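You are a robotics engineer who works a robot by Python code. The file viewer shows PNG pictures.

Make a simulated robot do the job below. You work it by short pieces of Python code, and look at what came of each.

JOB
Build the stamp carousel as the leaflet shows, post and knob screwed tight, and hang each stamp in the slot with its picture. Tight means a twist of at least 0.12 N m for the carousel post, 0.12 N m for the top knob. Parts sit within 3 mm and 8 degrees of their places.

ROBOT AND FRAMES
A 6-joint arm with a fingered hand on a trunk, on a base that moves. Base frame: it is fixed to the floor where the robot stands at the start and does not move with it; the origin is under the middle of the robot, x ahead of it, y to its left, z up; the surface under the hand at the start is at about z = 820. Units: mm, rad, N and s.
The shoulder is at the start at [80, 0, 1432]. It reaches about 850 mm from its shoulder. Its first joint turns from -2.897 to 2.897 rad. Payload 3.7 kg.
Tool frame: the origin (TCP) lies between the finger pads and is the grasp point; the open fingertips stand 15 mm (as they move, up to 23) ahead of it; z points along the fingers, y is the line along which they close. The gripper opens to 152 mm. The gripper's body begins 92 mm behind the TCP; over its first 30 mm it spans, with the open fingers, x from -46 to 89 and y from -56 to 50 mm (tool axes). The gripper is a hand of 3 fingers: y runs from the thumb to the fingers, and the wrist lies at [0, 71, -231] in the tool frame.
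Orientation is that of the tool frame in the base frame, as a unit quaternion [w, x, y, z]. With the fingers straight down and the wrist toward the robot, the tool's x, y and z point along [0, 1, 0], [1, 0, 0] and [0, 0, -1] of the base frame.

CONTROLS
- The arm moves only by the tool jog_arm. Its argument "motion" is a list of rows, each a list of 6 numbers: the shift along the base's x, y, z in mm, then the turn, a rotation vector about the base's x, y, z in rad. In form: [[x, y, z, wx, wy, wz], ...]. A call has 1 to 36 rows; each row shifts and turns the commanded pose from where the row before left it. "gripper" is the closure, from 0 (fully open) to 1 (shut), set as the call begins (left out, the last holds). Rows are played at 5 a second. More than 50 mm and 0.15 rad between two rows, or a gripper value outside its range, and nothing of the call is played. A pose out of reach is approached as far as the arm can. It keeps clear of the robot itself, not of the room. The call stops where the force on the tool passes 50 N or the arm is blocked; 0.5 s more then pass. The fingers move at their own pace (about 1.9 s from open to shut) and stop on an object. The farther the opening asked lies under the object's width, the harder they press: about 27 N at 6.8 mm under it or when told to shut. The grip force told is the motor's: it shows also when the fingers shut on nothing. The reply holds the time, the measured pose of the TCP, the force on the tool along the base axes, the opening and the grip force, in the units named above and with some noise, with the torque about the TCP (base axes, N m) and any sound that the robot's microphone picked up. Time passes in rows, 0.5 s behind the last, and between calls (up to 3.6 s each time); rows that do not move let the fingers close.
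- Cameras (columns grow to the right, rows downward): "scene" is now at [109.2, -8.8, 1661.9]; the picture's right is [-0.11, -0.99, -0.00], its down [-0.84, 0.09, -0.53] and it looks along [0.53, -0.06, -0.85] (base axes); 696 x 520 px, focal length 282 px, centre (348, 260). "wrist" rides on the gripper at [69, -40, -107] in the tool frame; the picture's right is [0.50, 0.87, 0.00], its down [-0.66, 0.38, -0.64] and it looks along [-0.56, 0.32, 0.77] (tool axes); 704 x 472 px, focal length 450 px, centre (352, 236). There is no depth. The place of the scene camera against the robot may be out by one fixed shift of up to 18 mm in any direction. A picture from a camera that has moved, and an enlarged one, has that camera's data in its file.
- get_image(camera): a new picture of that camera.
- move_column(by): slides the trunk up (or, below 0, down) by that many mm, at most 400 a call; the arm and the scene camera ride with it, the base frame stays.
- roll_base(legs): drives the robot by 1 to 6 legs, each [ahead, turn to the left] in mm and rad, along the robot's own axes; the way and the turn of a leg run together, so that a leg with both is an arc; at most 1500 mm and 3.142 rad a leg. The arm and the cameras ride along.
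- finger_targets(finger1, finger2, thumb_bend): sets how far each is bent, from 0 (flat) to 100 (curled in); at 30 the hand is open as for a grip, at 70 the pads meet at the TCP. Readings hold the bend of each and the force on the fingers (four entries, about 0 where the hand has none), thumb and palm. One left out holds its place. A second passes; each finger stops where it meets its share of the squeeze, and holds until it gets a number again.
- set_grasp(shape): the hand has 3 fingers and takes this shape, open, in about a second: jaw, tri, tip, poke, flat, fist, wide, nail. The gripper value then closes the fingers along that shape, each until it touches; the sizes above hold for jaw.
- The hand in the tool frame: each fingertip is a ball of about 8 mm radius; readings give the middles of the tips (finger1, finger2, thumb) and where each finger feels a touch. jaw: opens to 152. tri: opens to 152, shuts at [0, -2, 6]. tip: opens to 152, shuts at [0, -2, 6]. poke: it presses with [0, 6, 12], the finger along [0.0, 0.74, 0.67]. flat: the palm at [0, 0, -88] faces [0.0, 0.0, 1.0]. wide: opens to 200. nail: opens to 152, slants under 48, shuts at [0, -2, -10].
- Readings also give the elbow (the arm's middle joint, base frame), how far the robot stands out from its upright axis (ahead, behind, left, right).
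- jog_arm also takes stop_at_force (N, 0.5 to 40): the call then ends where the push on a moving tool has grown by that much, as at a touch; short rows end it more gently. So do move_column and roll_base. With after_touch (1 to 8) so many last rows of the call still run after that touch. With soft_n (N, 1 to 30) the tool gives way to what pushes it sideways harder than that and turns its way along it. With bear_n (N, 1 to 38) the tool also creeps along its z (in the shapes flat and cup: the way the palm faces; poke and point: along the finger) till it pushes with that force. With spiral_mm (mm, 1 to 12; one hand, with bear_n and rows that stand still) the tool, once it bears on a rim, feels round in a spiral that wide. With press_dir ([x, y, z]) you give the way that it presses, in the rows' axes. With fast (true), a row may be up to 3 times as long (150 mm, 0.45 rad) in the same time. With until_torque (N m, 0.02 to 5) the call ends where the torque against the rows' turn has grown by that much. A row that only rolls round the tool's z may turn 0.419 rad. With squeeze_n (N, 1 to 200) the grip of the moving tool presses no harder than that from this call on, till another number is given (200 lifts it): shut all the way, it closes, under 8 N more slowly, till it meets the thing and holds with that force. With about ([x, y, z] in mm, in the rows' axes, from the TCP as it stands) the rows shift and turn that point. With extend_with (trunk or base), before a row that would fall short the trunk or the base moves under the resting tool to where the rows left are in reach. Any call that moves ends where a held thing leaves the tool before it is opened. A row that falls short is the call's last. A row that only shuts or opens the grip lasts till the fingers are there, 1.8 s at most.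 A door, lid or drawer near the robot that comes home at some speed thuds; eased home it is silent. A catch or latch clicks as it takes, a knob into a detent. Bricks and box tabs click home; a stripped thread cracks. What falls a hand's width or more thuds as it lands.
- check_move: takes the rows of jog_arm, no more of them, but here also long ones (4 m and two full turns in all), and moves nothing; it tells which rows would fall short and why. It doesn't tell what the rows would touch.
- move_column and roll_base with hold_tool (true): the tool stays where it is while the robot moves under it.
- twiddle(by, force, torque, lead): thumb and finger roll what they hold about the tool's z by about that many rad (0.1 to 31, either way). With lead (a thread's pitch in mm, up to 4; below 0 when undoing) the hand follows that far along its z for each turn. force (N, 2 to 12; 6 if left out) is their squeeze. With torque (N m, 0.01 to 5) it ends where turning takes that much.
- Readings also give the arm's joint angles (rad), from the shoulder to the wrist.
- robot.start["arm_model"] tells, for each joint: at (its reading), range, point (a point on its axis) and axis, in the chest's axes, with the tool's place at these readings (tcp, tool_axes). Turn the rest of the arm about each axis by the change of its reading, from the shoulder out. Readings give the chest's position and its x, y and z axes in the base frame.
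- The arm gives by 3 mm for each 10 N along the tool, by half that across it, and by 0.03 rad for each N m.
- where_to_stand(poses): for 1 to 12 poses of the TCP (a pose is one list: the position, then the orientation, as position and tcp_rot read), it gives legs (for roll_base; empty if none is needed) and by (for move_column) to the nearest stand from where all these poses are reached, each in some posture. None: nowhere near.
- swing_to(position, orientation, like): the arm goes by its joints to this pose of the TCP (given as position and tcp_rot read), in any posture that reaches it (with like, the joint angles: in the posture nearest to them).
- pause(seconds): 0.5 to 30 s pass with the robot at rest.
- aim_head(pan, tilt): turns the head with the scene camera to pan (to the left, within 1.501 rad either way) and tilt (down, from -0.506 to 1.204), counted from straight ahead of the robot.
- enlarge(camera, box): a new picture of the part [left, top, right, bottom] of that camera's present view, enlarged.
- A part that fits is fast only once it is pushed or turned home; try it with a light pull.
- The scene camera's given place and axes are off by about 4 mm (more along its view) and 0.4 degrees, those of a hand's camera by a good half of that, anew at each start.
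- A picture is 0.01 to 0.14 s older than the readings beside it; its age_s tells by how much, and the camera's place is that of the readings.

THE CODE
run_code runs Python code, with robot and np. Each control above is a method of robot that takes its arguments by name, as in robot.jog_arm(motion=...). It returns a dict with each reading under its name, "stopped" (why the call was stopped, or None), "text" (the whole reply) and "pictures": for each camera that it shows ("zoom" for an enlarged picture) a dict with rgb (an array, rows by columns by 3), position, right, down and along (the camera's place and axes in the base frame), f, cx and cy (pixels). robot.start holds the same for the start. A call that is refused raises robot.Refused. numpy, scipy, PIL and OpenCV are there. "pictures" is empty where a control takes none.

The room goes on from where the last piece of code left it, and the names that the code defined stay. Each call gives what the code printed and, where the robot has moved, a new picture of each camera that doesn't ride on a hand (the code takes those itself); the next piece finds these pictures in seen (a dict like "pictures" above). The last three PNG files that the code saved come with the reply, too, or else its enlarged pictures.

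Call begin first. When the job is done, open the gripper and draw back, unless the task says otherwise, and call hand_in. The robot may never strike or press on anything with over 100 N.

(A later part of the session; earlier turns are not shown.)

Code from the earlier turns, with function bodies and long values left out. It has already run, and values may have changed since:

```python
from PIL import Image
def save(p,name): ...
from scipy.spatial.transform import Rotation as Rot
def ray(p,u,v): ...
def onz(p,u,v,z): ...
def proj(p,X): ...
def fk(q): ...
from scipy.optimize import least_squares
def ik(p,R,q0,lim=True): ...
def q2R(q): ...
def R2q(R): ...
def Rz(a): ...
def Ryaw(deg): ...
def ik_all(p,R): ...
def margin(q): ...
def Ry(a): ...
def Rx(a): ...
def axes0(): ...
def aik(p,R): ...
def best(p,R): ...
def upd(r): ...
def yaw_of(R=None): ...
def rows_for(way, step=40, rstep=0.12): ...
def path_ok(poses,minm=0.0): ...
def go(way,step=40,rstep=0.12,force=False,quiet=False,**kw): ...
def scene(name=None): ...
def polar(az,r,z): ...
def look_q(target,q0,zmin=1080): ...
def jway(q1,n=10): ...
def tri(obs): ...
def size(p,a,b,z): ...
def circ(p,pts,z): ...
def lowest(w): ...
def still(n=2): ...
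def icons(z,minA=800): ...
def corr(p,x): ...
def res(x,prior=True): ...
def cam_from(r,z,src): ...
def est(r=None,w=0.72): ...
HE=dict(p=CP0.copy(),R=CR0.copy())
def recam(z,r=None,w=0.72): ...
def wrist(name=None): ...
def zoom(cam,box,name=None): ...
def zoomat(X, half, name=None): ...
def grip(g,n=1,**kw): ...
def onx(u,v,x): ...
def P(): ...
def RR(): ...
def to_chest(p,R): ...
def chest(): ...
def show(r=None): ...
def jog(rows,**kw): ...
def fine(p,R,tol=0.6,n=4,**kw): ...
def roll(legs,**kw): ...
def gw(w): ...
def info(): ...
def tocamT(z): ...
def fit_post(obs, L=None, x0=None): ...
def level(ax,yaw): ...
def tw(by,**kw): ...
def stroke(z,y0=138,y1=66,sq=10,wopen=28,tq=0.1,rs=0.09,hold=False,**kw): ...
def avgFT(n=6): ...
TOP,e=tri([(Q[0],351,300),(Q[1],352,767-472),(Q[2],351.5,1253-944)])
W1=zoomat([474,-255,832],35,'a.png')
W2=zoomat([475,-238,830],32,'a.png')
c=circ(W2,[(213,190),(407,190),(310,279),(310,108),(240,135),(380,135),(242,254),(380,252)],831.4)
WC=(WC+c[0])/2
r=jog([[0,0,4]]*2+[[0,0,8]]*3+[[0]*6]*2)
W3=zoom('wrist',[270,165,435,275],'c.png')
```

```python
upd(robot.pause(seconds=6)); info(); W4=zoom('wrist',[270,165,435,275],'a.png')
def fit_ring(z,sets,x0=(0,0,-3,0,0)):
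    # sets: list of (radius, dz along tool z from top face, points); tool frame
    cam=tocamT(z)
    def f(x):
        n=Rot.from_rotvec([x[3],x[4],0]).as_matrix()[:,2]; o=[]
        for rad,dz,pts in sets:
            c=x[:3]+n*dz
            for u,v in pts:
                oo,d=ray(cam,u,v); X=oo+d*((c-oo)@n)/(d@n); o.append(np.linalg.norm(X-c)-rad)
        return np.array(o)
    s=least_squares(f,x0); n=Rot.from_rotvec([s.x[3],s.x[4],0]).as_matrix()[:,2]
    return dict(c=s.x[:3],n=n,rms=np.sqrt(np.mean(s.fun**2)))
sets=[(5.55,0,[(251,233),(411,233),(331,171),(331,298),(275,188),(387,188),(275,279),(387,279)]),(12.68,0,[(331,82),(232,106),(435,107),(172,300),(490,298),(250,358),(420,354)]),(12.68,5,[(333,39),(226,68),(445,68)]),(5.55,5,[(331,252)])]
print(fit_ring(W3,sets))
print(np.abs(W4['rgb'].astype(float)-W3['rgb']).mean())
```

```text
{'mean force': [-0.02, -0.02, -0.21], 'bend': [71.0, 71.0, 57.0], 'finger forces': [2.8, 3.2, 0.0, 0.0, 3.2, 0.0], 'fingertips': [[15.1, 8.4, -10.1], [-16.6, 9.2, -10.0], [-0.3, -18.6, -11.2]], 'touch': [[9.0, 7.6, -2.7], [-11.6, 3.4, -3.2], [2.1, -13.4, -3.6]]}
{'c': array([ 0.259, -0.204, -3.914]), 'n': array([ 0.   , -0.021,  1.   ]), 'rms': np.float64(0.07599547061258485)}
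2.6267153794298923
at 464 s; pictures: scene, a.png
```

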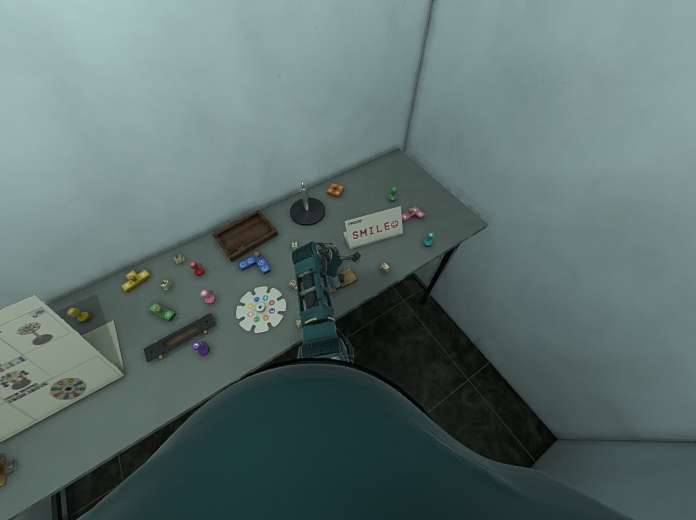

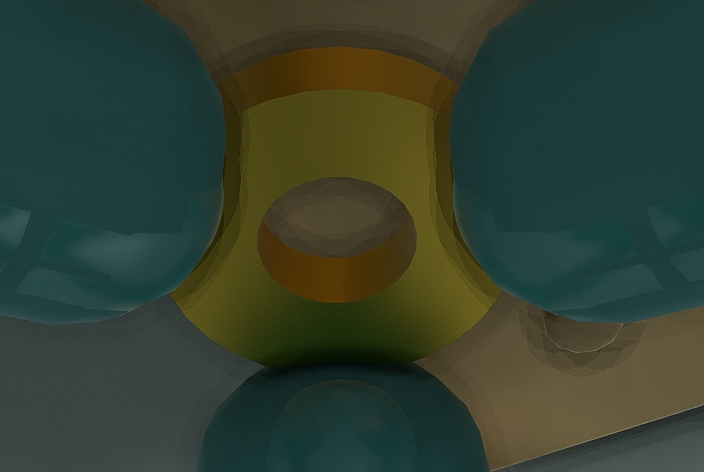

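```python
go((np.array([476,-235,1005]),Ryaw(115)),step=15); info()
roll([[320,0]]); show(); info()
go((np.array([805,-330,1000]),Ryaw(115)),step=12); upd(robot.pause(seconds=0.5)); info()
A1=zoomat([794.7,-346.7,970],22,'a.png'); wrist('b.png')
```

```text
t 466.2 stop None p [ 475.8  -235.24 1003.91] yaw 115.0 z [0.008 0.   ] F [0.4, 0.2, -0.1] T [0.0, 0.02, -0.01] w 19.9 gf 5.3 q [-0.13, 0.4, 0.0, 1.71, -0.47, -1.57, -2.48] 
{'bend': [71.0, 71.0, 57.0], 'finger forces': [2.8, 2.5, 0.1, 0.1, 2.3, 0.0], 'fingertips': [[15.1, 8.4, -10.1], [-14.7, 9.6, -10.3], [0.2, -18.6, -9.9]], 'touch': [[8.6, 8.0, -3.1], [-11.7, 4.3, -2.7], [2.4, -13.5, -3.1]]}
base [271.3, -142.5, -0.475] None [606.0, 268.0, 304.0, 304.0]
t 468.9 stop None p [ 757.95 -379.81 1002.7 ] yaw 115.2 z [0.006 0.001] F [0.0, -0.8, -0.2] T [-0.02, 0.06, 0.03] w 20.1 gf 4.4 q [-0.13, 0.4, 0.0, 1.71, -0.47, -1.57, -2.48] 
{'bend': [71.0, 71.0, 57.0], 'finger forces': [2.3, 2.3, 0.1, 0.0, 2.2, 0.0], 'fingertips': [[15.1, 8.4, -10.1], [-15.3, 8.5, -11.1], [0.2, -18.6, -9.9]], 'touch': [[9.2, 7.2, -3.7], [-10.0, 4.5, -3.3], [1.9, -13.2, -2.9]]}
t 470.6 stop None p [ 805.41 -329.65  999.53] yaw 115.2 z [0.006 0.   ] F [0.9, 0.0, -0.4] T [-0.01, 0.0, 0.0] w 20.6 gf 4.1 q [-0.28, 0.48, 0.0, 1.55, -0.54, -1.56, -2.34] 
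{'mean force': [-0.15, 0.17, -0.33], 'bend': [71.0, 71.0, 57.0], 'finger forces': [2.3, 2.2, 0.0, 0.0, 2.2, 0.0], 'fingertips': [[14.8, 9.1, -10.2], [-15.3, 8.5, -11.1], [-0.3, -17.6, -11.4]], 'touch': [[10.9, 4.7, -3.4], [-11.2, 3.3, -3.2], [0.6, -13.6, -3.4]]}
at 471 s; pictures: scene, a.png, b.png
```

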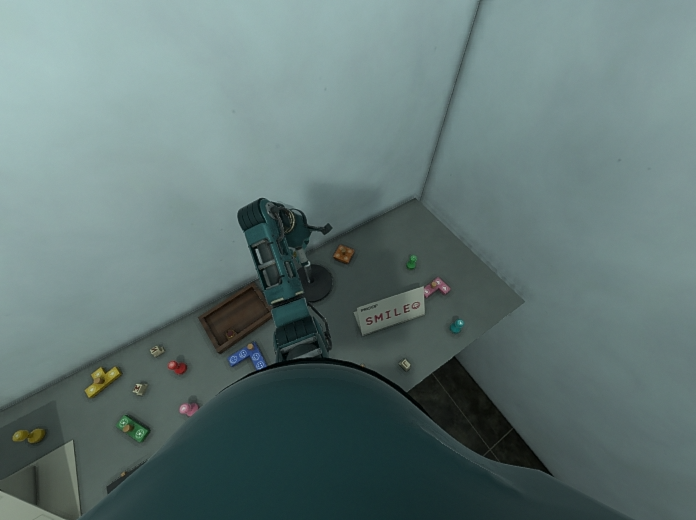

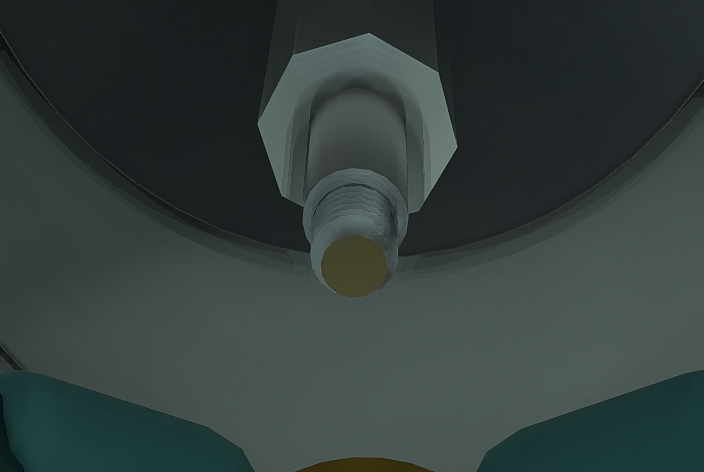

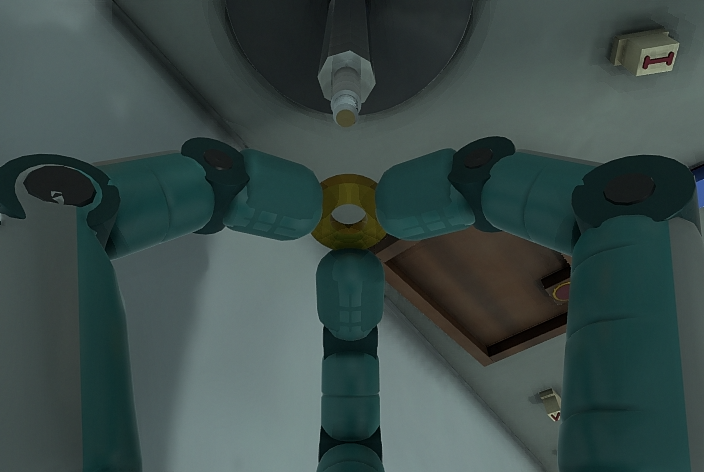

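```python
T1=onz(A1,353.5,266.5,976.7); print(T1, circ(A1,[(257,123),(292,54),(369,33),(438,72),(458,146),(421,211),(281,195)],946.1))
WT_=np.array([0.3,0,1.1])
Rw=Ryaw(115); tgt=T1+[0,0,2.5]-Rw@WT_
go((tgt+[0,0,8],Rw),step=8); print(fine(tgt,Rw,tol=0.5,n=5)); upd(robot.pause(seconds=0.5)); show(); info()
W5=zoom('wrist',[270,150,435,260],'a.png')
```

```text
[ 794.374 -346.564  976.7  ] (array([ 794.336, -346.542]), np.float64(10.620951452438435), np.float64(0.09816060056394882))
t 472.2 stop None p [ 794.97 -347.82  989.46] yaw 114.7 z [-0.005 -0.002] F [0.5, 0.3, -0.5] T [0.0, -0.01, -0.02] w 18.7 gf 5.2 q [-0.24, 0.46, 0.0, 1.54, -0.53, -1.53, -2.35] 
[-0.065  0.58  -0.056]
t 477.2 stop None p [ 794.09 -346.75  980.03] yaw 114.8 z [ 0.002 -0.004] F [-0.04, 0.26, -0.32] T [0.01, -0.01, 0.0] w 19.0 gf 5.1 q [-0.24, 0.45, 0.0, 1.53, -0.53, -1.5, -2.34] 
{'mean force': [-0.04, 0.26, -0.32], 'bend': [71.0, 71.0, 57.0], 'finger forces': [3.2, 3.9, 0.1, 0.1, 3.6, 0.0], 'fingertips': [[14.8, 9.1, -10.2], [-14.8, 9.4, -9.4], [-0.3, -18.0, -9.9]], 'touch': [[10.7, 3.9, -3.4], [-11.2, 3.8, -3.0], [-0.3, -12.9, -2.1]]}
at 477 s; pictures: scene, a.png
```

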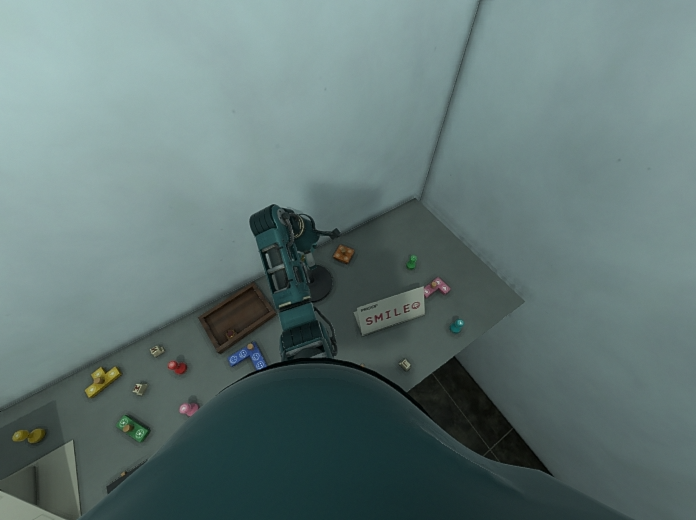

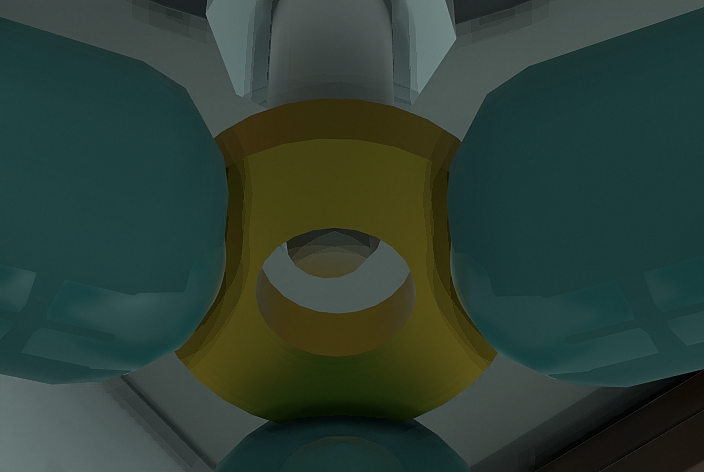

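```python
r=jog([[0,0,-1.5]]*6+[[0]*6],stop_at_force=2); show(); W6=zoom('wrist',[270,160,435,270],'a.png')
```

```text
t 479.1 stop None p [ 794.87 -346.28  970.74] yaw 114.8 z [ 0.    -0.003] F [-0.7, 0.0, 0.2] T [0.01, 0.01, 0.0] w 18.9 gf 5.3 q [-0.24, 0.44, 0.0, 1.5, -0.53, -1.48, -2.32]
at 479 s; pictures: scene, a.png
```

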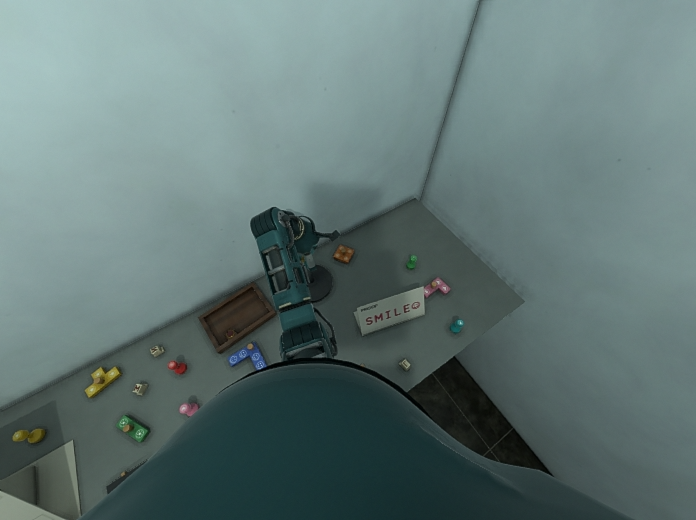

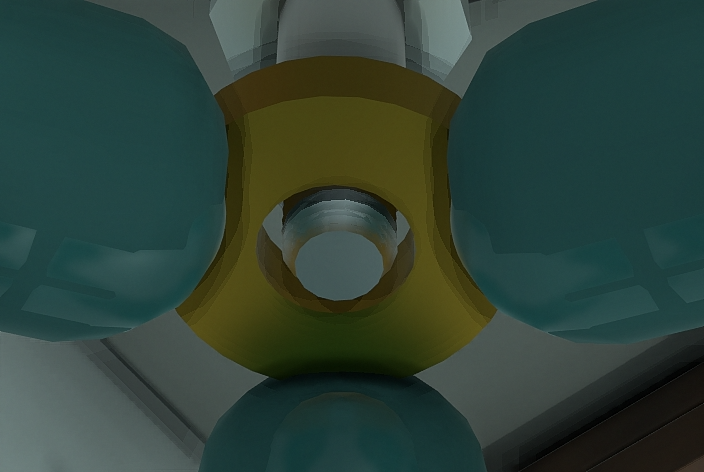

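```python
r=jog([[0,0,-1.5]]*18,stop_at_force=2.5); show(); info(); W6=zoom('wrist',[250,160,455,330],'a.png')
```

```text
t 483.3 stop stopped in row 18: the force on the tool changed by as much as was asked; the commanded pose now lies on the row's line, as far along as the tool got p [ 795.34 -346.22  948.41] yaw 114.8 z [ 0.003 -0.004] F [0.2, -0.1, 0.6] T [0.04, 0.0, -0.02] w 19.3 gf 4.8 q [-0.24, 0.43, 0.0, 1.44, -0.54, -1.41, -2.28] 
{'bend': [71.0, 71.0, 57.0], 'finger forces': [3.7, 3.2, 0.0, 0.0, 4.2, 0.0], 'fingertips': [[14.8, 9.1, -10.2], [-14.8, 9.4, -9.4], [-0.3, -18.0, -9.9]], 'touch': [[10.4, 3.3, -3.2], [-10.9, 4.9, -2.3], [-0.3, -12.2, -2.5]]}
at 483 s; pictures: scene, a.png
```

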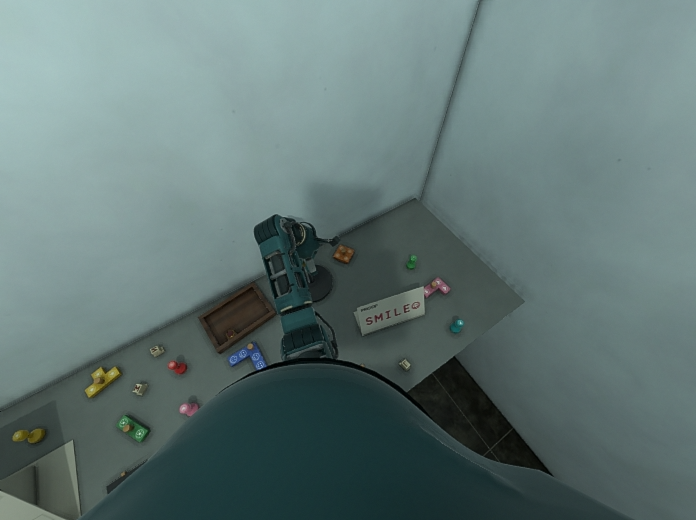

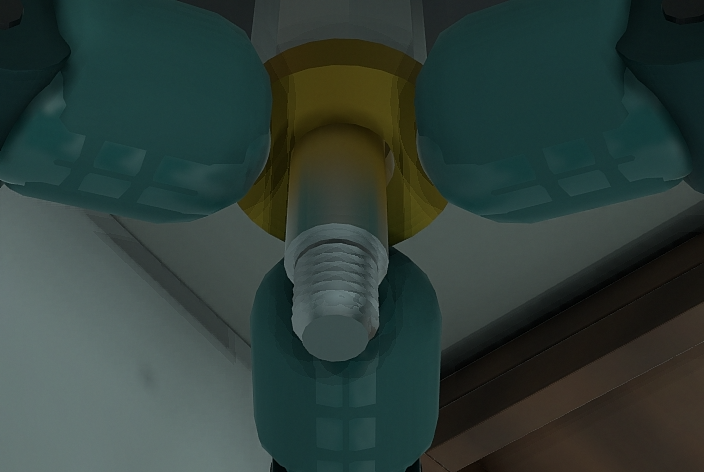

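```python
grip(gw(42),6); go((np.array([795,-346.5,1000]),Ryaw(115)),step=15,stop_at_force=3)
upd(robot.pause(seconds=0.5)); zoomat([794.5,-346.6,955],25,'a.png')
go((np.array([770,-360,1030]),Ryaw(115)))
upd(robot.set_grasp(shape='tip')); grip(gw(50),5)
roll([[-320,0]])
go([(np.array([500,-120,980]),Ryaw(125)),(np.array([521,-25,905]),Ryaw(135))]); upd(robot.pause(seconds=0.5))
D1=zoomat([521.3,-22.5,830],35,'b.png'); wrist('c.png')
```

```text
t 488.0 stop None p [ 795.53 -345.56 1000.18] yaw 114.8 z [ 0.001 -0.004] F [-0.1, -0.7, -0.1] T [0.01, 0.01, 0.0] w 41.5 gf 0.1 q [-0.24, 0.47, 0.0, 1.57, -0.53, -1.56, -2.37] 
t 489.3 stop None p [ 768.45 -360.44 1029.27] yaw 115.1 z [0.001 0.007] F [-1.5, 0.5, -0.6] T [-0.01, 0.0, 0.02] w 41.5 gf 0.0 q [-0.18, 0.44, 0.0, 1.74, -0.5, -1.66, -2.48] 
base [-13.6, 4.8, -0.48] None [603.0, 268.0, 304.0, 304.0]
t 497.4 stop None p [519.9  -25.82 904.94] yaw 135.1 z [-0.002  0.002] F [0.0, 0.4, 0.0] T [-0.01, -0.01, 0.0] w 48.8 gf 0.1 q [-0.62, 0.36, 0.0, 1.39, -0.55, -1.32, -2.2]
at 498 s; pictures: scene, a.png, b.png, c.png
```

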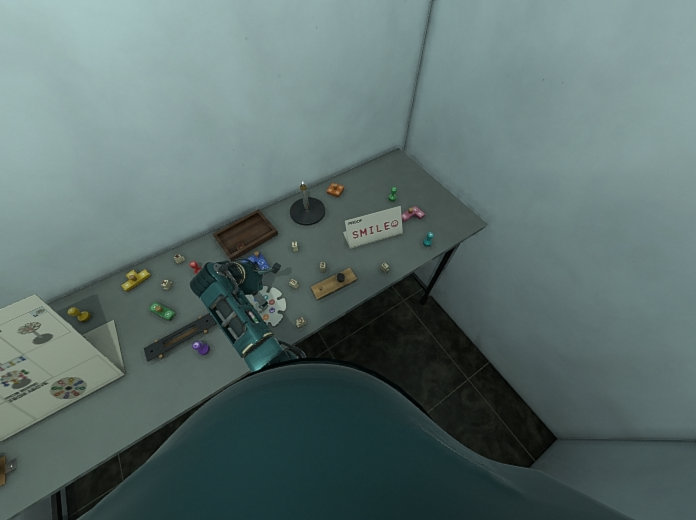

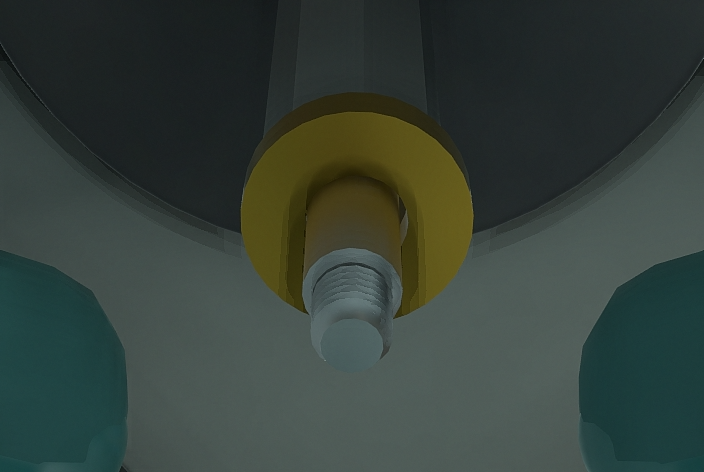

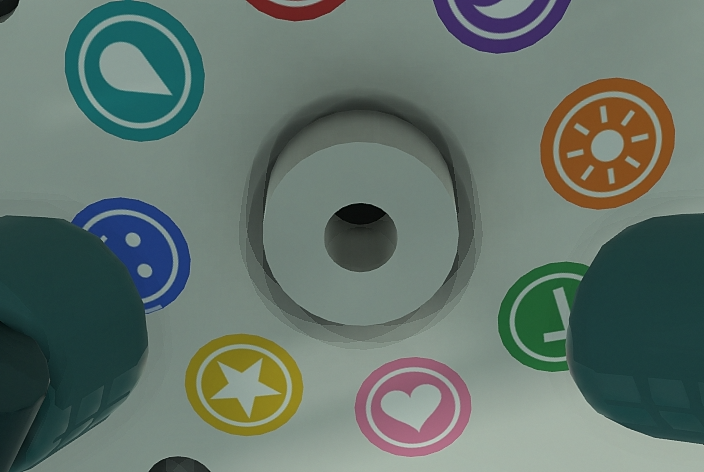

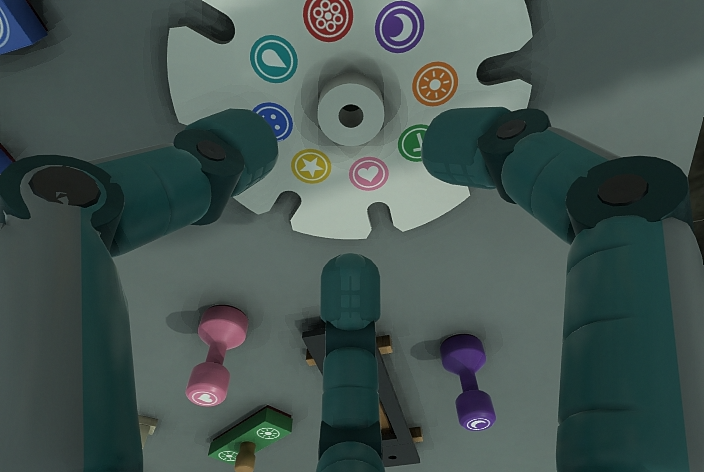

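```python
HC=onz(D1,360.5,237.5,835.4); print(HC,circ(D1,[(263,232),(459,232),(360,142),(361,325),(292,168),(429,168),(292,299),(429,299)],835.4))
Rd=Ryaw(150)
grip(gw(40),6)
go((np.array([HC[0],HC[1],858]),Rd),step=15,stop_at_force=3); print(fine([HC[0],HC[1],848],Rd,tol=0.6))
r=jog([[0,0,-1.5]]*10,stop_at_force=2); show(); info()
wrist('a.png')
```

```text
[519.562 -24.352 835.4  ] (array([519.537, -24.287]), np.float64(14.051069135780372), np.float64(0.05646419554335402))
t 502.0 stop None p [521.15 -23.29 857.61] yaw 150.1 z [ 0.001 -0.   ] F [0.0, -0.3, 0.6] T [-0.01, 0.0, 0.01] w 39.1 gf 0.0 q [-0.59, 0.32, 0.0, 1.26, -0.46, -1.04, -2.39] 
[-0.307 -0.39  -0.279]
t 505.3 stop stopped in row 8: the force on the tool changed by as much as was asked; the commanded pose now lies on the row's line, as far along as the tool got p [520.2  -24.94 841.05] yaw 150.1 z [ 0.002 -0.001] F [0.7, -0.3, -0.1] T [-0.01, 0.02, 0.01] w 39.1 gf 0.1 q [-0.59, 0.33, 0.0, 1.19, -0.48, -0.97, -2.35] 
{'bend': [59.0, 59.0, 60.0], 'finger forces': [0.0, 0.0, 0.0, 0.0, 0.1, 0.0], 'fingertips': [[23.5, 13.3, 5.8], [-24.3, 13.5, 5.6], [-0.3, -28.1, 6.2]]}
at 505 s; pictures: scene, a.png
```

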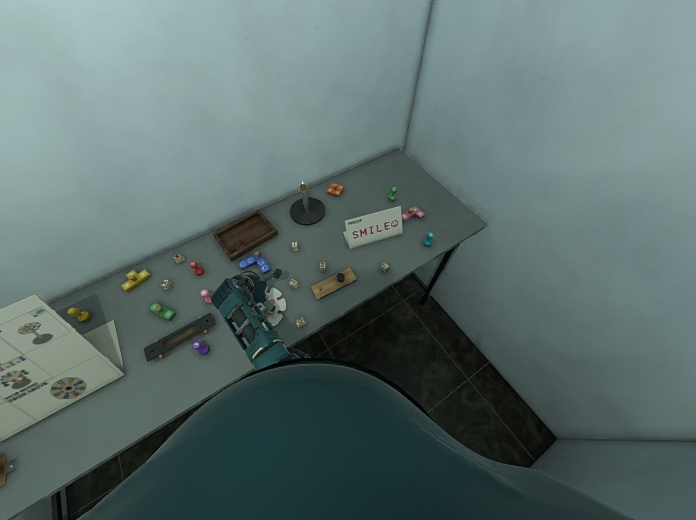

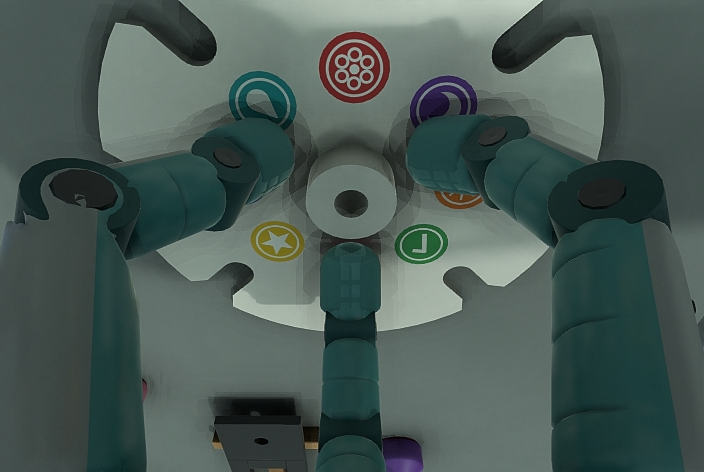

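```python
r=jog([[0]*6]*5,bear_n=2); show(); info()
r=jog([[0]*6]*10,gripper=1.0,squeeze_n=7,bear_n=2); show(); info()
r=grip(1.0,4,squeeze_n=10); show(); info()
D2=zoom('wrist',[270,135,435,245],'a.png')
r=jog([[0,0,2]]*5+[[0]*6]*5); show(); info()
D3=zoom('wrist',[270,135,435,245],'b.png'); wrist('c.png')
```

```text
t 506.7 stop None p [519.13 -23.82 839.42] yaw 150.1 z [0.002 0.   ] F [-0.06, -0.32, 1.96] T [-0.01, 0.02, 0.04] w 39.2 gf 0.1 q [-0.59, 0.33, 0.0, 1.19, -0.48, -0.97, -2.35] 
{'mean force': [-0.06, -0.32, 1.96], 'bend': [60.0, 60.0, 60.0], 'finger forces': [1.0, 1.2, 0.1, 0.1, 0.0, 0.0], 'fingertips': [[23.5, 13.3, 5.8], [-24.3, 13.5, 5.6], [-0.3, -28.1, 6.2]], 'touch': [[22.5, 14.1, 15.7], [-23.0, 14.2, 15.5], None]}
t 509.3 stop None p [519.35 -24.41 839.53] yaw 150.1 z [0.004 0.001] F [-0.23, -0.11, 2.03] T [0.04, 0.0, -0.01] w 23.6 gf 7.0 q [-0.59, 0.32, 0.0, 1.19, -0.48, -0.97, -2.35] 
{'mean force': [-0.23, -0.11, 2.03], 'bend': [64.0, 64.0, 64.0], 'finger forces': [6.1, 8.3, 0.0, 0.0, 7.3, 0.1], 'fingertips': [[18.6, 10.1, 6.2], [-17.2, 9.5, 6.3], [0.2, -19.5, 5.8]], 'touch': [[12.1, 7.8, 6.4], [-12.6, 8.3, 9.8], [0.7, -15.4, 6.4]]}
t 510.2 stop None p [519.06 -24.09 838.93] yaw 150.1 z [0.003 0.001] F [-0.04, -0.09, 1.88] T [0.01, -0.02, 0.0] w 24.4 gf 9.9 q [-0.59, 0.32, 0.0, 1.19, -0.48, -0.97, -2.35] 
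{'mean force': [-0.04, -0.09, 1.88], 'bend': [64.0, 64.0, 64.0], 'finger forces': [9.0, 10.2, 0.0, 0.0, 10.1, 0.0], 'fingertips': [[17.1, 9.7, 6.2], [-17.2, 9.5, 6.3], [0.2, -18.6, 5.9]], 'touch': [[12.3, 7.8, 5.9], [-12.1, 7.1, 7.3], [0.8, -15.1, 7.6]]}
t 512.3 stop None p [519.79 -24.74 848.45] yaw 150.1 z [ 0.002 -0.   ] F [0.04, -0.12, -0.67] T [0.0, -0.03, -0.02] w 24.4 gf 10.0 q [-0.59, 0.32, 0.0, 1.23, -0.47, -1.0, -2.37] 
{'mean force': [0.04, -0.12, -0.67], 'bend': [64.0, 64.0, 64.0], 'finger forces': [8.3, 9.2, 0.0, 0.0, 8.8, 0.1], 'fingertips': [[17.1, 9.7, 6.2], [-17.2, 9.5, 6.3], [0.2, -18.6, 5.9]], 'touch': [[11.7, 7.8, 5.5], [-12.1, 7.1, 5.7], [0.8, -14.1, 6.3]]}
at 512 s; pictures: scene, a.png, b.png, c.png
```

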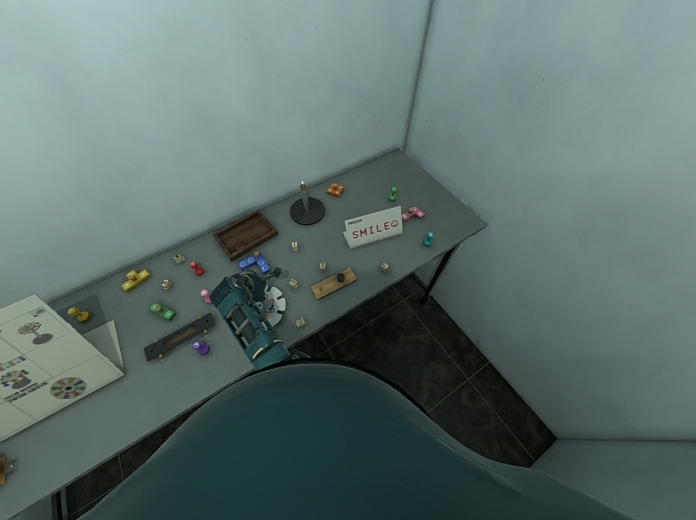

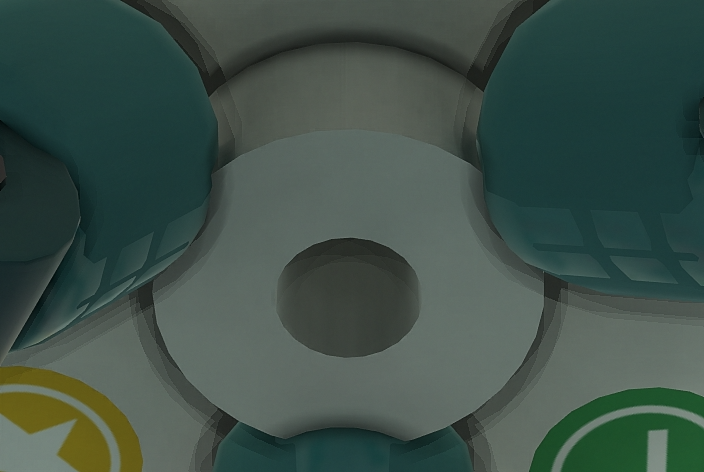

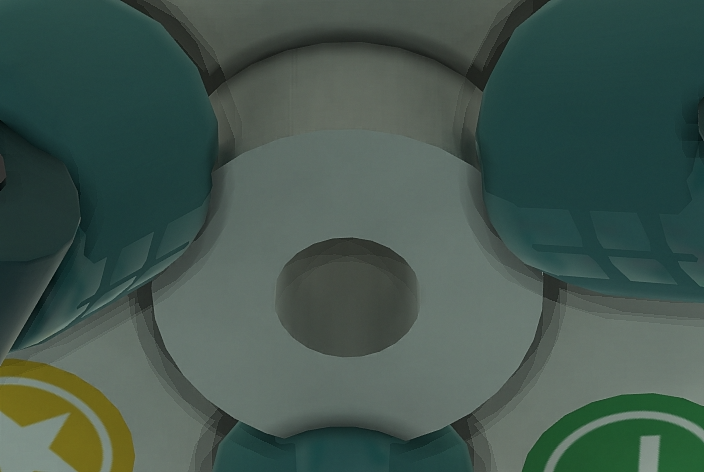

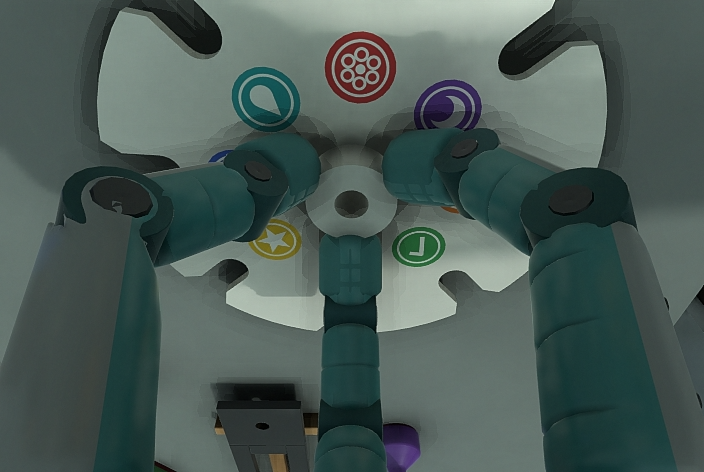

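```python
DF=fit_ring(D3,[(5.2,0,[(276,297),(418,297),(347,237),(347,356),(297,255),(398,255),(297,339),(398,339)]),(14.05,0,[(153,295),(543,295),(347,128),(220,168),(470,165),(205,400),(490,400)]),(14.05,11.6,[(347,42),(235,75),(460,75)])],x0=(0,0,4,0,0)); print(DF)
go([(np.array([520,-25,920]),Ryaw(150)),(np.array([500,-120,1020]),Ryaw(125)),(np.array([440,-230,1025]),Ryaw(100))],step=20,rstep=0.08); info()
roll([[320,0]]); show(); info()
E1=wrist('a.png'); print(proj(E1,TOP))
```

```text
{'c': array([0.966, 0.648, 3.406]), 'n': array([0.002, 0.002, 1.   ]), 'rms': np.float64(0.08920528583423978)}
t 516.5 stop None p [ 438.82 -229.51 1025.04] yaw 100.0 z [-0.002  0.006] F [0.9, -0.4, -1.2] T [-0.01, -0.01, 0.0] w 23.7 gf 10.4 q [-0.14, 0.38, 0.0, 1.83, -0.61, -1.78, -2.34] 
{'bend': [64.0, 64.0, 64.0], 'finger forces': [8.2, 8.8, 0.0, 0.0, 8.7, 0.0], 'fingertips': [[17.1, 9.7, 6.2], [-17.2, 9.5, 6.3], [0.2, -18.6, 5.9]], 'touch': [[12.0, 7.9, 6.0], [-13.0, 6.6, 6.2], [1.0, -13.4, 5.6]]}
base [262.8, -137.0, -0.47] None [562.0, 268.0, 304.0, 304.0]
t 519.2 stop None p [ 718.12 -368.21 1025.9 ] yaw 100.6 z [-0.004  0.004] F [-0.1, -0.9, -1.2] T [0.0, 0.02, 0.0] w 23.8 gf 10.5 q [-0.14, 0.38, 0.0, 1.82, -0.61, -1.78, -2.35] 
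{'bend': [64.0, 64.0, 64.0], 'finger forces': [8.7, 9.1, 0.1, 0.0, 8.9, 0.0], 'fingertips': [[17.1, 9.7, 6.2], [-17.2, 9.5, 6.3], [0.2, -18.6, 5.9]], 'touch': [[12.0, 8.3, 6.2], [-12.2, 5.9, 5.7], [0.9, -14.9, 6.0]]}
[279.853 270.51 ]
at 519 s; pictures: scene, a.png
```

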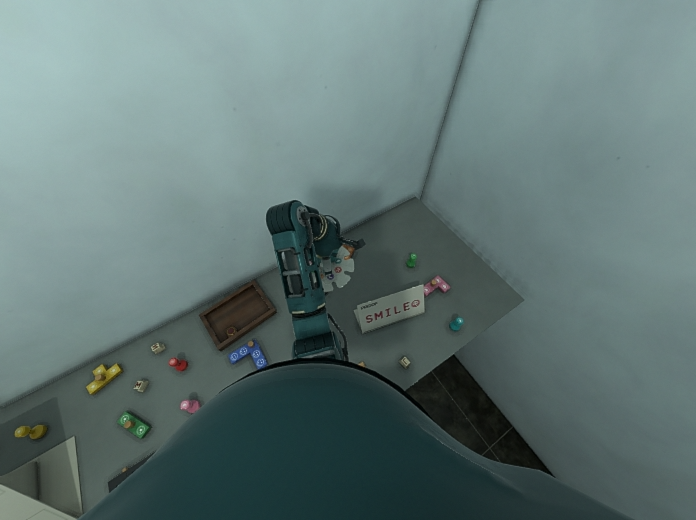

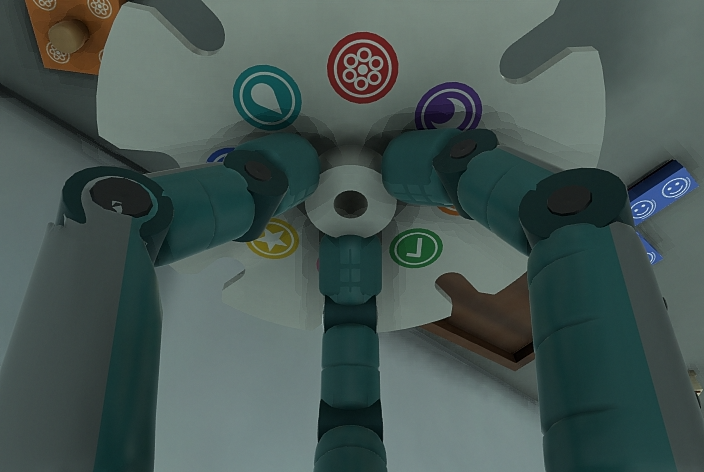

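```python
def pose_for(X,u,v,R,z):
    # TCP place (at height z) so that X shows at pixel u,v
    d=R@HE['R']@np.array([(u-352)/450.3,(v-236)/450.3,1]); cz=z+(R@HE['p'])[2]; t=(X[2]-cz)/d[2]
    return np.array(X)-d*t-R@HE['p']
E=[]
for (u,v),yaw in (((650,90),125),((55,100),100),((545,38),100)):
    p=pose_for(TOP,u,v,Ryaw(yaw),1012); print(p)
print(best(*to_chest(pose_for(TOP,55,100,Ryaw(100),1012),Ryaw(100))),best(*to_chest(pose_for(TOP,410,375,Ryaw(100),1012),Ryaw(100))),pose_for(TOP,410,375,Ryaw(100),1012),pose_for(TOP,180,15,Ryaw(100),1012))
```

```text
[ 894.086 -367.138 1012.   ]
[ 747.769 -259.427 1012.   ]
[ 863.603 -367.04  1012.   ]
(array([-0.431,  0.391,  0.   ,  1.75 , -0.718, -1.873, -2.104]), np.float64(0.13406454144191504)) (array([ 0.075,  0.451,  0.   ,  1.648, -0.504, -1.59 , -2.436]), np.float64(0.4172121182646251)) [ 708.626 -463.212 1012.   ] [ 798.386 -279.266 1012.   ]
at 519 s; pictures: none, as the robot has not moved
```

```python
E=[]
for (u,v) in ((410,375),(55,100),(180,15)):
    p=pose_for(TOP,u,v,Ryaw(100),1012); go((p,Ryaw(100)),step=20); upd(robot.pause(seconds=0.5)); E.append(zoomat(TOP,15))
Image.fromarray(np.vstack([s['rgb'] for s in E])).save('a.png'); info()
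```

```text
t 520.7 stop None p [ 709.67 -463.79 1011.75] yaw 100.1 z [0.001 0.005] F [0.4, 0.5, -0.4] T [-0.01, 0.02, 0.01] w 23.8 gf 10.3 q [0.08, 0.45, 0.0, 1.65, -0.5, -1.59, -2.44] 
t 523.9 stop None p [ 745.7  -259.89 1012.16] yaw 99.8 z [-0.004  0.001] F [0.3, 0.5, -0.9] T [-0.01, -0.02, 0.0] w 24.3 gf 10.0 q [-0.43, 0.39, 0.0, 1.76, -0.72, -1.88, -2.11] 
t 525.5 stop None p [ 797.48 -279.54 1010.76] yaw 99.9 z [-0.001 -0.001] F [1.0, -1.0, -0.2] T [0.0, 0.02, 0.0] w 24.4 gf 10.3 q [-0.39, 0.53, 0.0, 1.51, -0.69, -1.77, -2.06] 
{'mean force': [-0.15, 0.03, -1.0], 'bend': [64.0, 64.0, 64.0], 'finger forces': [8.4, 9.1, 0.0, 0.0, 8.8, 0.1], 'fingertips': [[17.2, 9.6, 4.7], [-17.2, 9.5, 6.3], [0.2, -18.6, 5.9]], 'touch': [[11.8, 7.6, 5.7], [-11.6, 6.3, 6.1], [1.2, -14.1, 6.2]]}
at 526 s; pictures: scene, a.png
```

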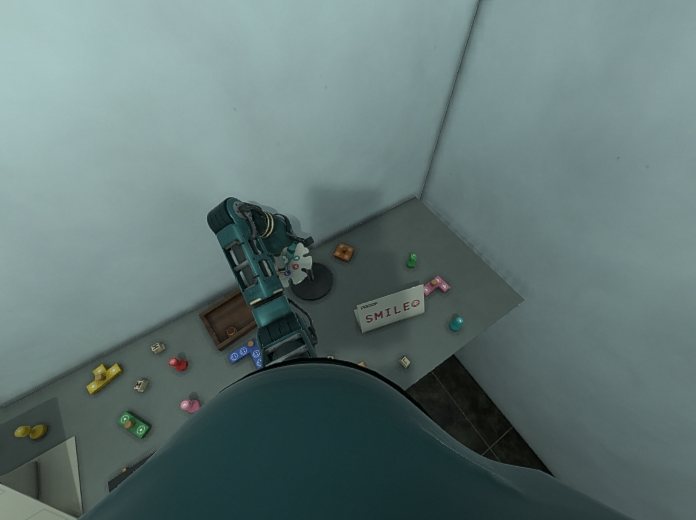

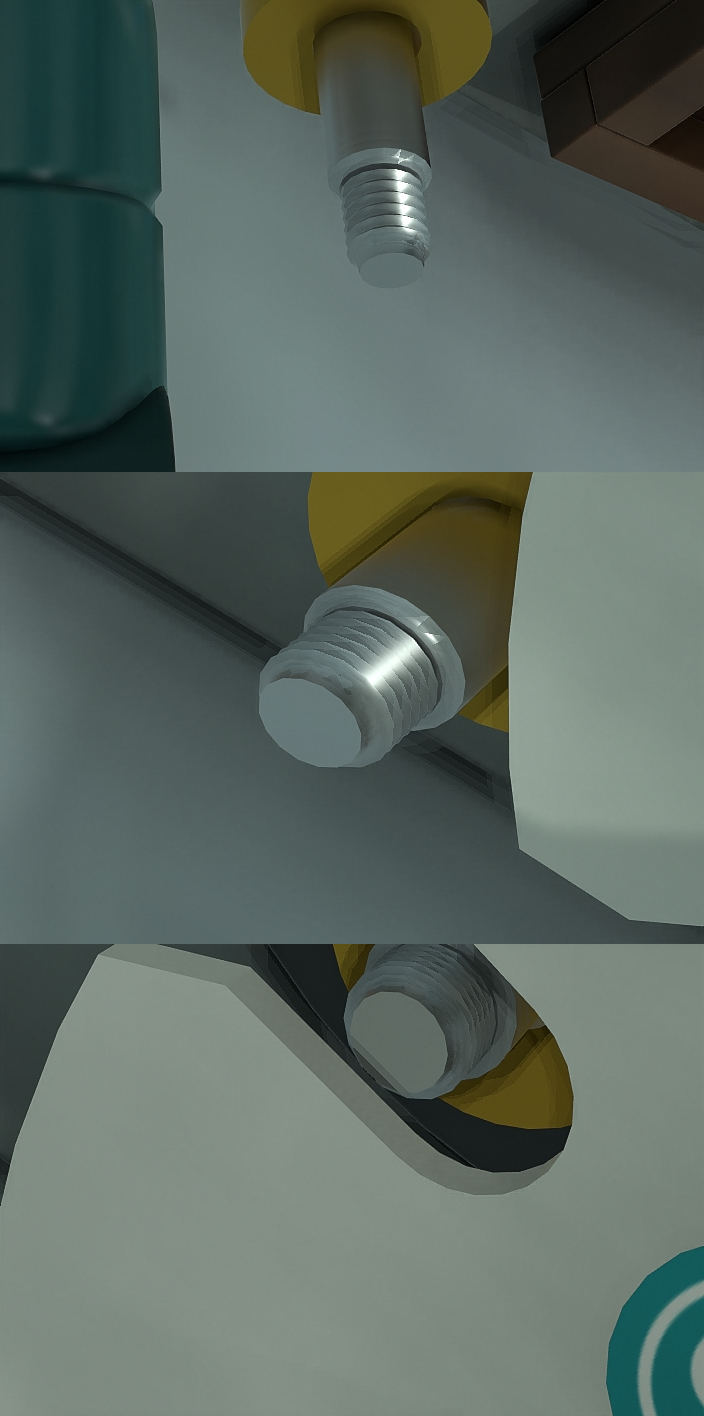

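```python
o=[(E[0],391.5,270),(E[1],310,722.5-472),(E[2],398,1043-944)]
T2,e=tri(o); print(T2,e,[onz(*a,976.7).round(2) for a in o])
Rd=Ryaw(92); HB=DF['c']*[0.8,0.8,1]+[0,0,15.6]
tgt=T2+[0,0,4]-Rd@HB
go((tgt+[0,0,10],Rd),step=15); print(fine(tgt,Rd,tol=0.5,n=5)); upd(robot.pause(seconds=0.5)); show()
D4=zoom('wrist',[270,135,435,245],'a.png'); wrist('b.png')
```

```text
[ 792.248 -344.11   980.213] [0.21, 0.31, 0.33] [array([ 796.21, -339.73,  976.7 ]), array([ 794.78, -345.17,  976.7 ]), array([ 793.68, -344.1 ,  976.7 ])]
t 527.5 stop None p [ 793.6  -343.52 1013.48] yaw 91.9 z [-0.005 -0.002] F [1.2, 0.1, -0.1] T [-0.04, 0.01, 0.0] w 24.3 gf 10.0 q [-0.26, 0.58, 0.0, 1.43, -0.69, -1.75, -2.04] 
[0.644 0.204 0.136]
t 532.6 stop None p [ 792.34 -344.96 1003.1 ] yaw 92.0 z [ 0.002 -0.001] F [-0.22, 0.0, -1.15] T [-0.03, 0.0, -0.03] w 23.9 gf 9.6 q [-0.26, 0.56, 0.0, 1.42, -0.68, -1.73, -2.02]
at 533 s; pictures: scene, a.png, b.png
```

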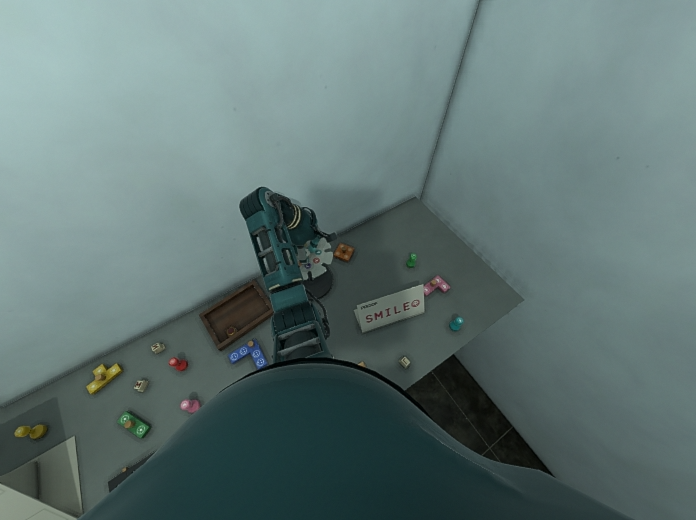

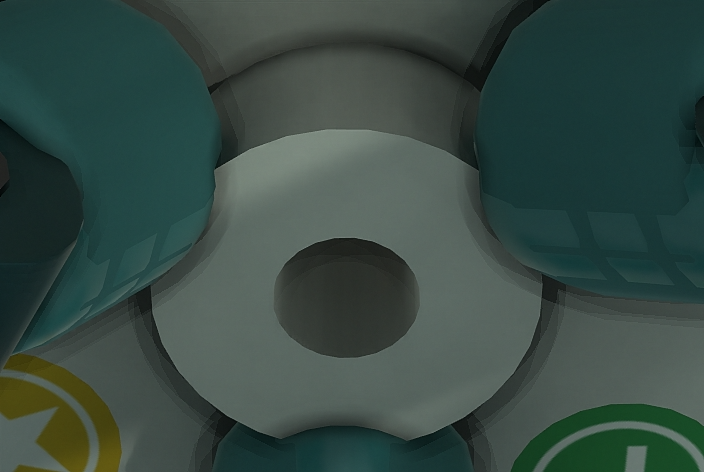

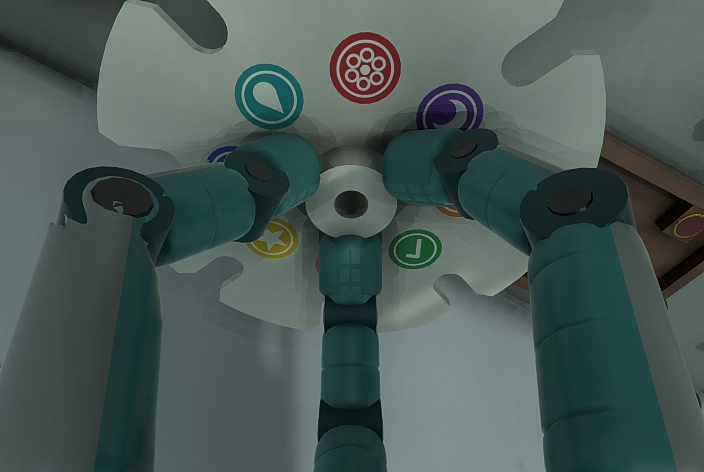

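```python
r=jog([[1.2,0.2,-1.5]]+[[0,0,-1.5]]*9+[[0]*6],stop_at_force=2); show(); print('hole bottom',P()+RR()@HB)
if not r['stopped']:
    r=jog([[0,0,-1.5]]*7+[[0]*6],stop_at_force=2.5); show(); print('hole bottom',P()+RR()@HB)
upd(robot.pause(seconds=0.5)); show(); info()
D4=zoom('wrist',[270,135,435,245],'a.png')
```

```text
t 535.3 stop None p [ 794.15 -344.38  987.44] yaw 92.0 z [ 0.002 -0.002] F [-0.7, -0.2, 0.4] T [-0.01, 0.02, 0.0] w 24.4 gf 10.0 q [-0.26, 0.55, 0.0, 1.37, -0.68, -1.68, -1.98] 
hole bottom [ 793.391 -343.922  968.432]
t 537.4 stop None p [ 794.11 -343.98  977.18] yaw 92.0 z [ 0.002 -0.   ] F [-0.4, -0.8, -0.6] T [-0.02, -0.01, 0.0] w 24.3 gf 10.8 q [-0.26, 0.55, 0.0, 1.34, -0.68, -1.66, -1.96] 
hole bottom [ 793.356 -343.494  958.175]
t 537.9 stop None p [ 794.11 -343.98  977.18] yaw 92.0 z [ 0.002 -0.   ] F [0.16, -0.81, -0.55] T [-0.03, -0.01, 0.03] w 23.9 gf 9.5 q [-0.26, 0.55, 0.0, 1.34, -0.68, -1.66, -1.96] 
{'mean force': [0.16, -0.81, -0.55], 'bend': [64.0, 64.0, 64.0], 'finger forces': [7.5, 7.5, 0.0, 0.0, 9.2, 0.0], 'fingertips': [[16.9, 10.0, 5.3], [-17.3, 10.5, 6.0], [0.2, -18.6, 5.9]], 'touch': [[11.8, 8.3, 5.9], [-12.0, 6.2, 6.1], [1.1, -13.1, 6.2]]}
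at 538 s; pictures: scene, a.png
```

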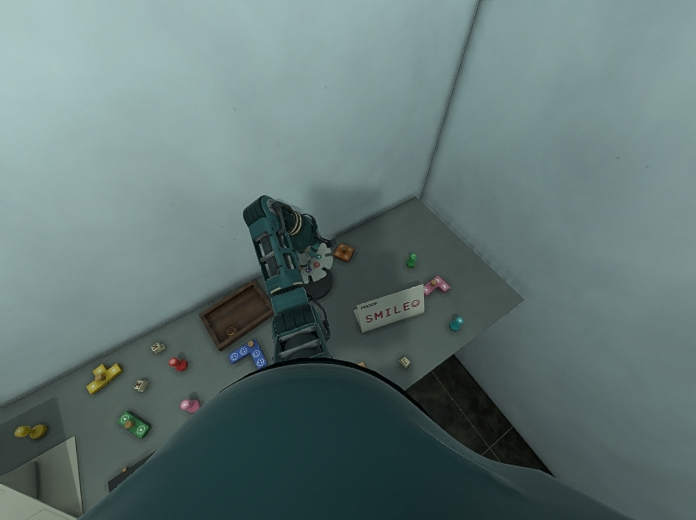

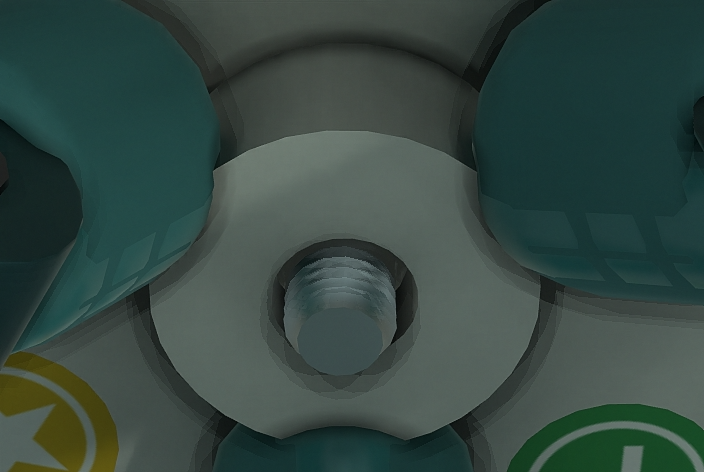

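```python
r=jog([[0,-0.4,-1.5]]+[[0,0,-1.5]]*7,stop_at_force=2.5); show(); print('hole bottom',P()+RR()@HB)
upd(robot.pause(seconds=0.5)); show()
grip(1.0,2,squeeze_n=5); grip(gw(44),6)
go((P()+[0,0,55],Ryaw(100)),step=15,stop_at_force=3); upd(robot.pause(seconds=0.5))
F1=zoomat([793.5,-344.3,970],20,'a.png'); F1w=wrist('b.png')
```

```text
t 539.6 stop stopped in row 6: the force on the tool changed by as much as was asked; the commanded pose now lies on the row's line, as far along as the tool got p [ 793.99 -344.61  972.53] yaw 92.0 z [ 0.002 -0.002] F [0.0, -0.8, 0.5] T [0.0, 0.01, 0.0] w 23.6 gf 10.2 q [-0.26, 0.54, 0.0, 1.33, -0.68, -1.64, -1.95] 
hole bottom [ 793.241 -344.153  953.522]
t 540.1 stop None p [ 793.99 -344.64  972.5 ] yaw 92.0 z [ 0.002 -0.002] F [-0.29, -0.43, 0.52] T [-0.03, 0.04, -0.02] w 23.6 gf 9.8 q [-0.26, 0.54, 0.0, 1.33, -0.68, -1.64, -1.95] 
t 545.8 stop None p [ 794.38 -344.54 1028.23] yaw 100.1 z [-0.004 -0.006] F [1.1, -0.4, 0.1] T [0.02, 0.02, 0.0] w 44.8 gf 0.1 q [-0.25, 0.56, 0.0, 1.51, -0.65, -1.72, -2.19]
at 546 s; pictures: scene, a.png, b.png
```

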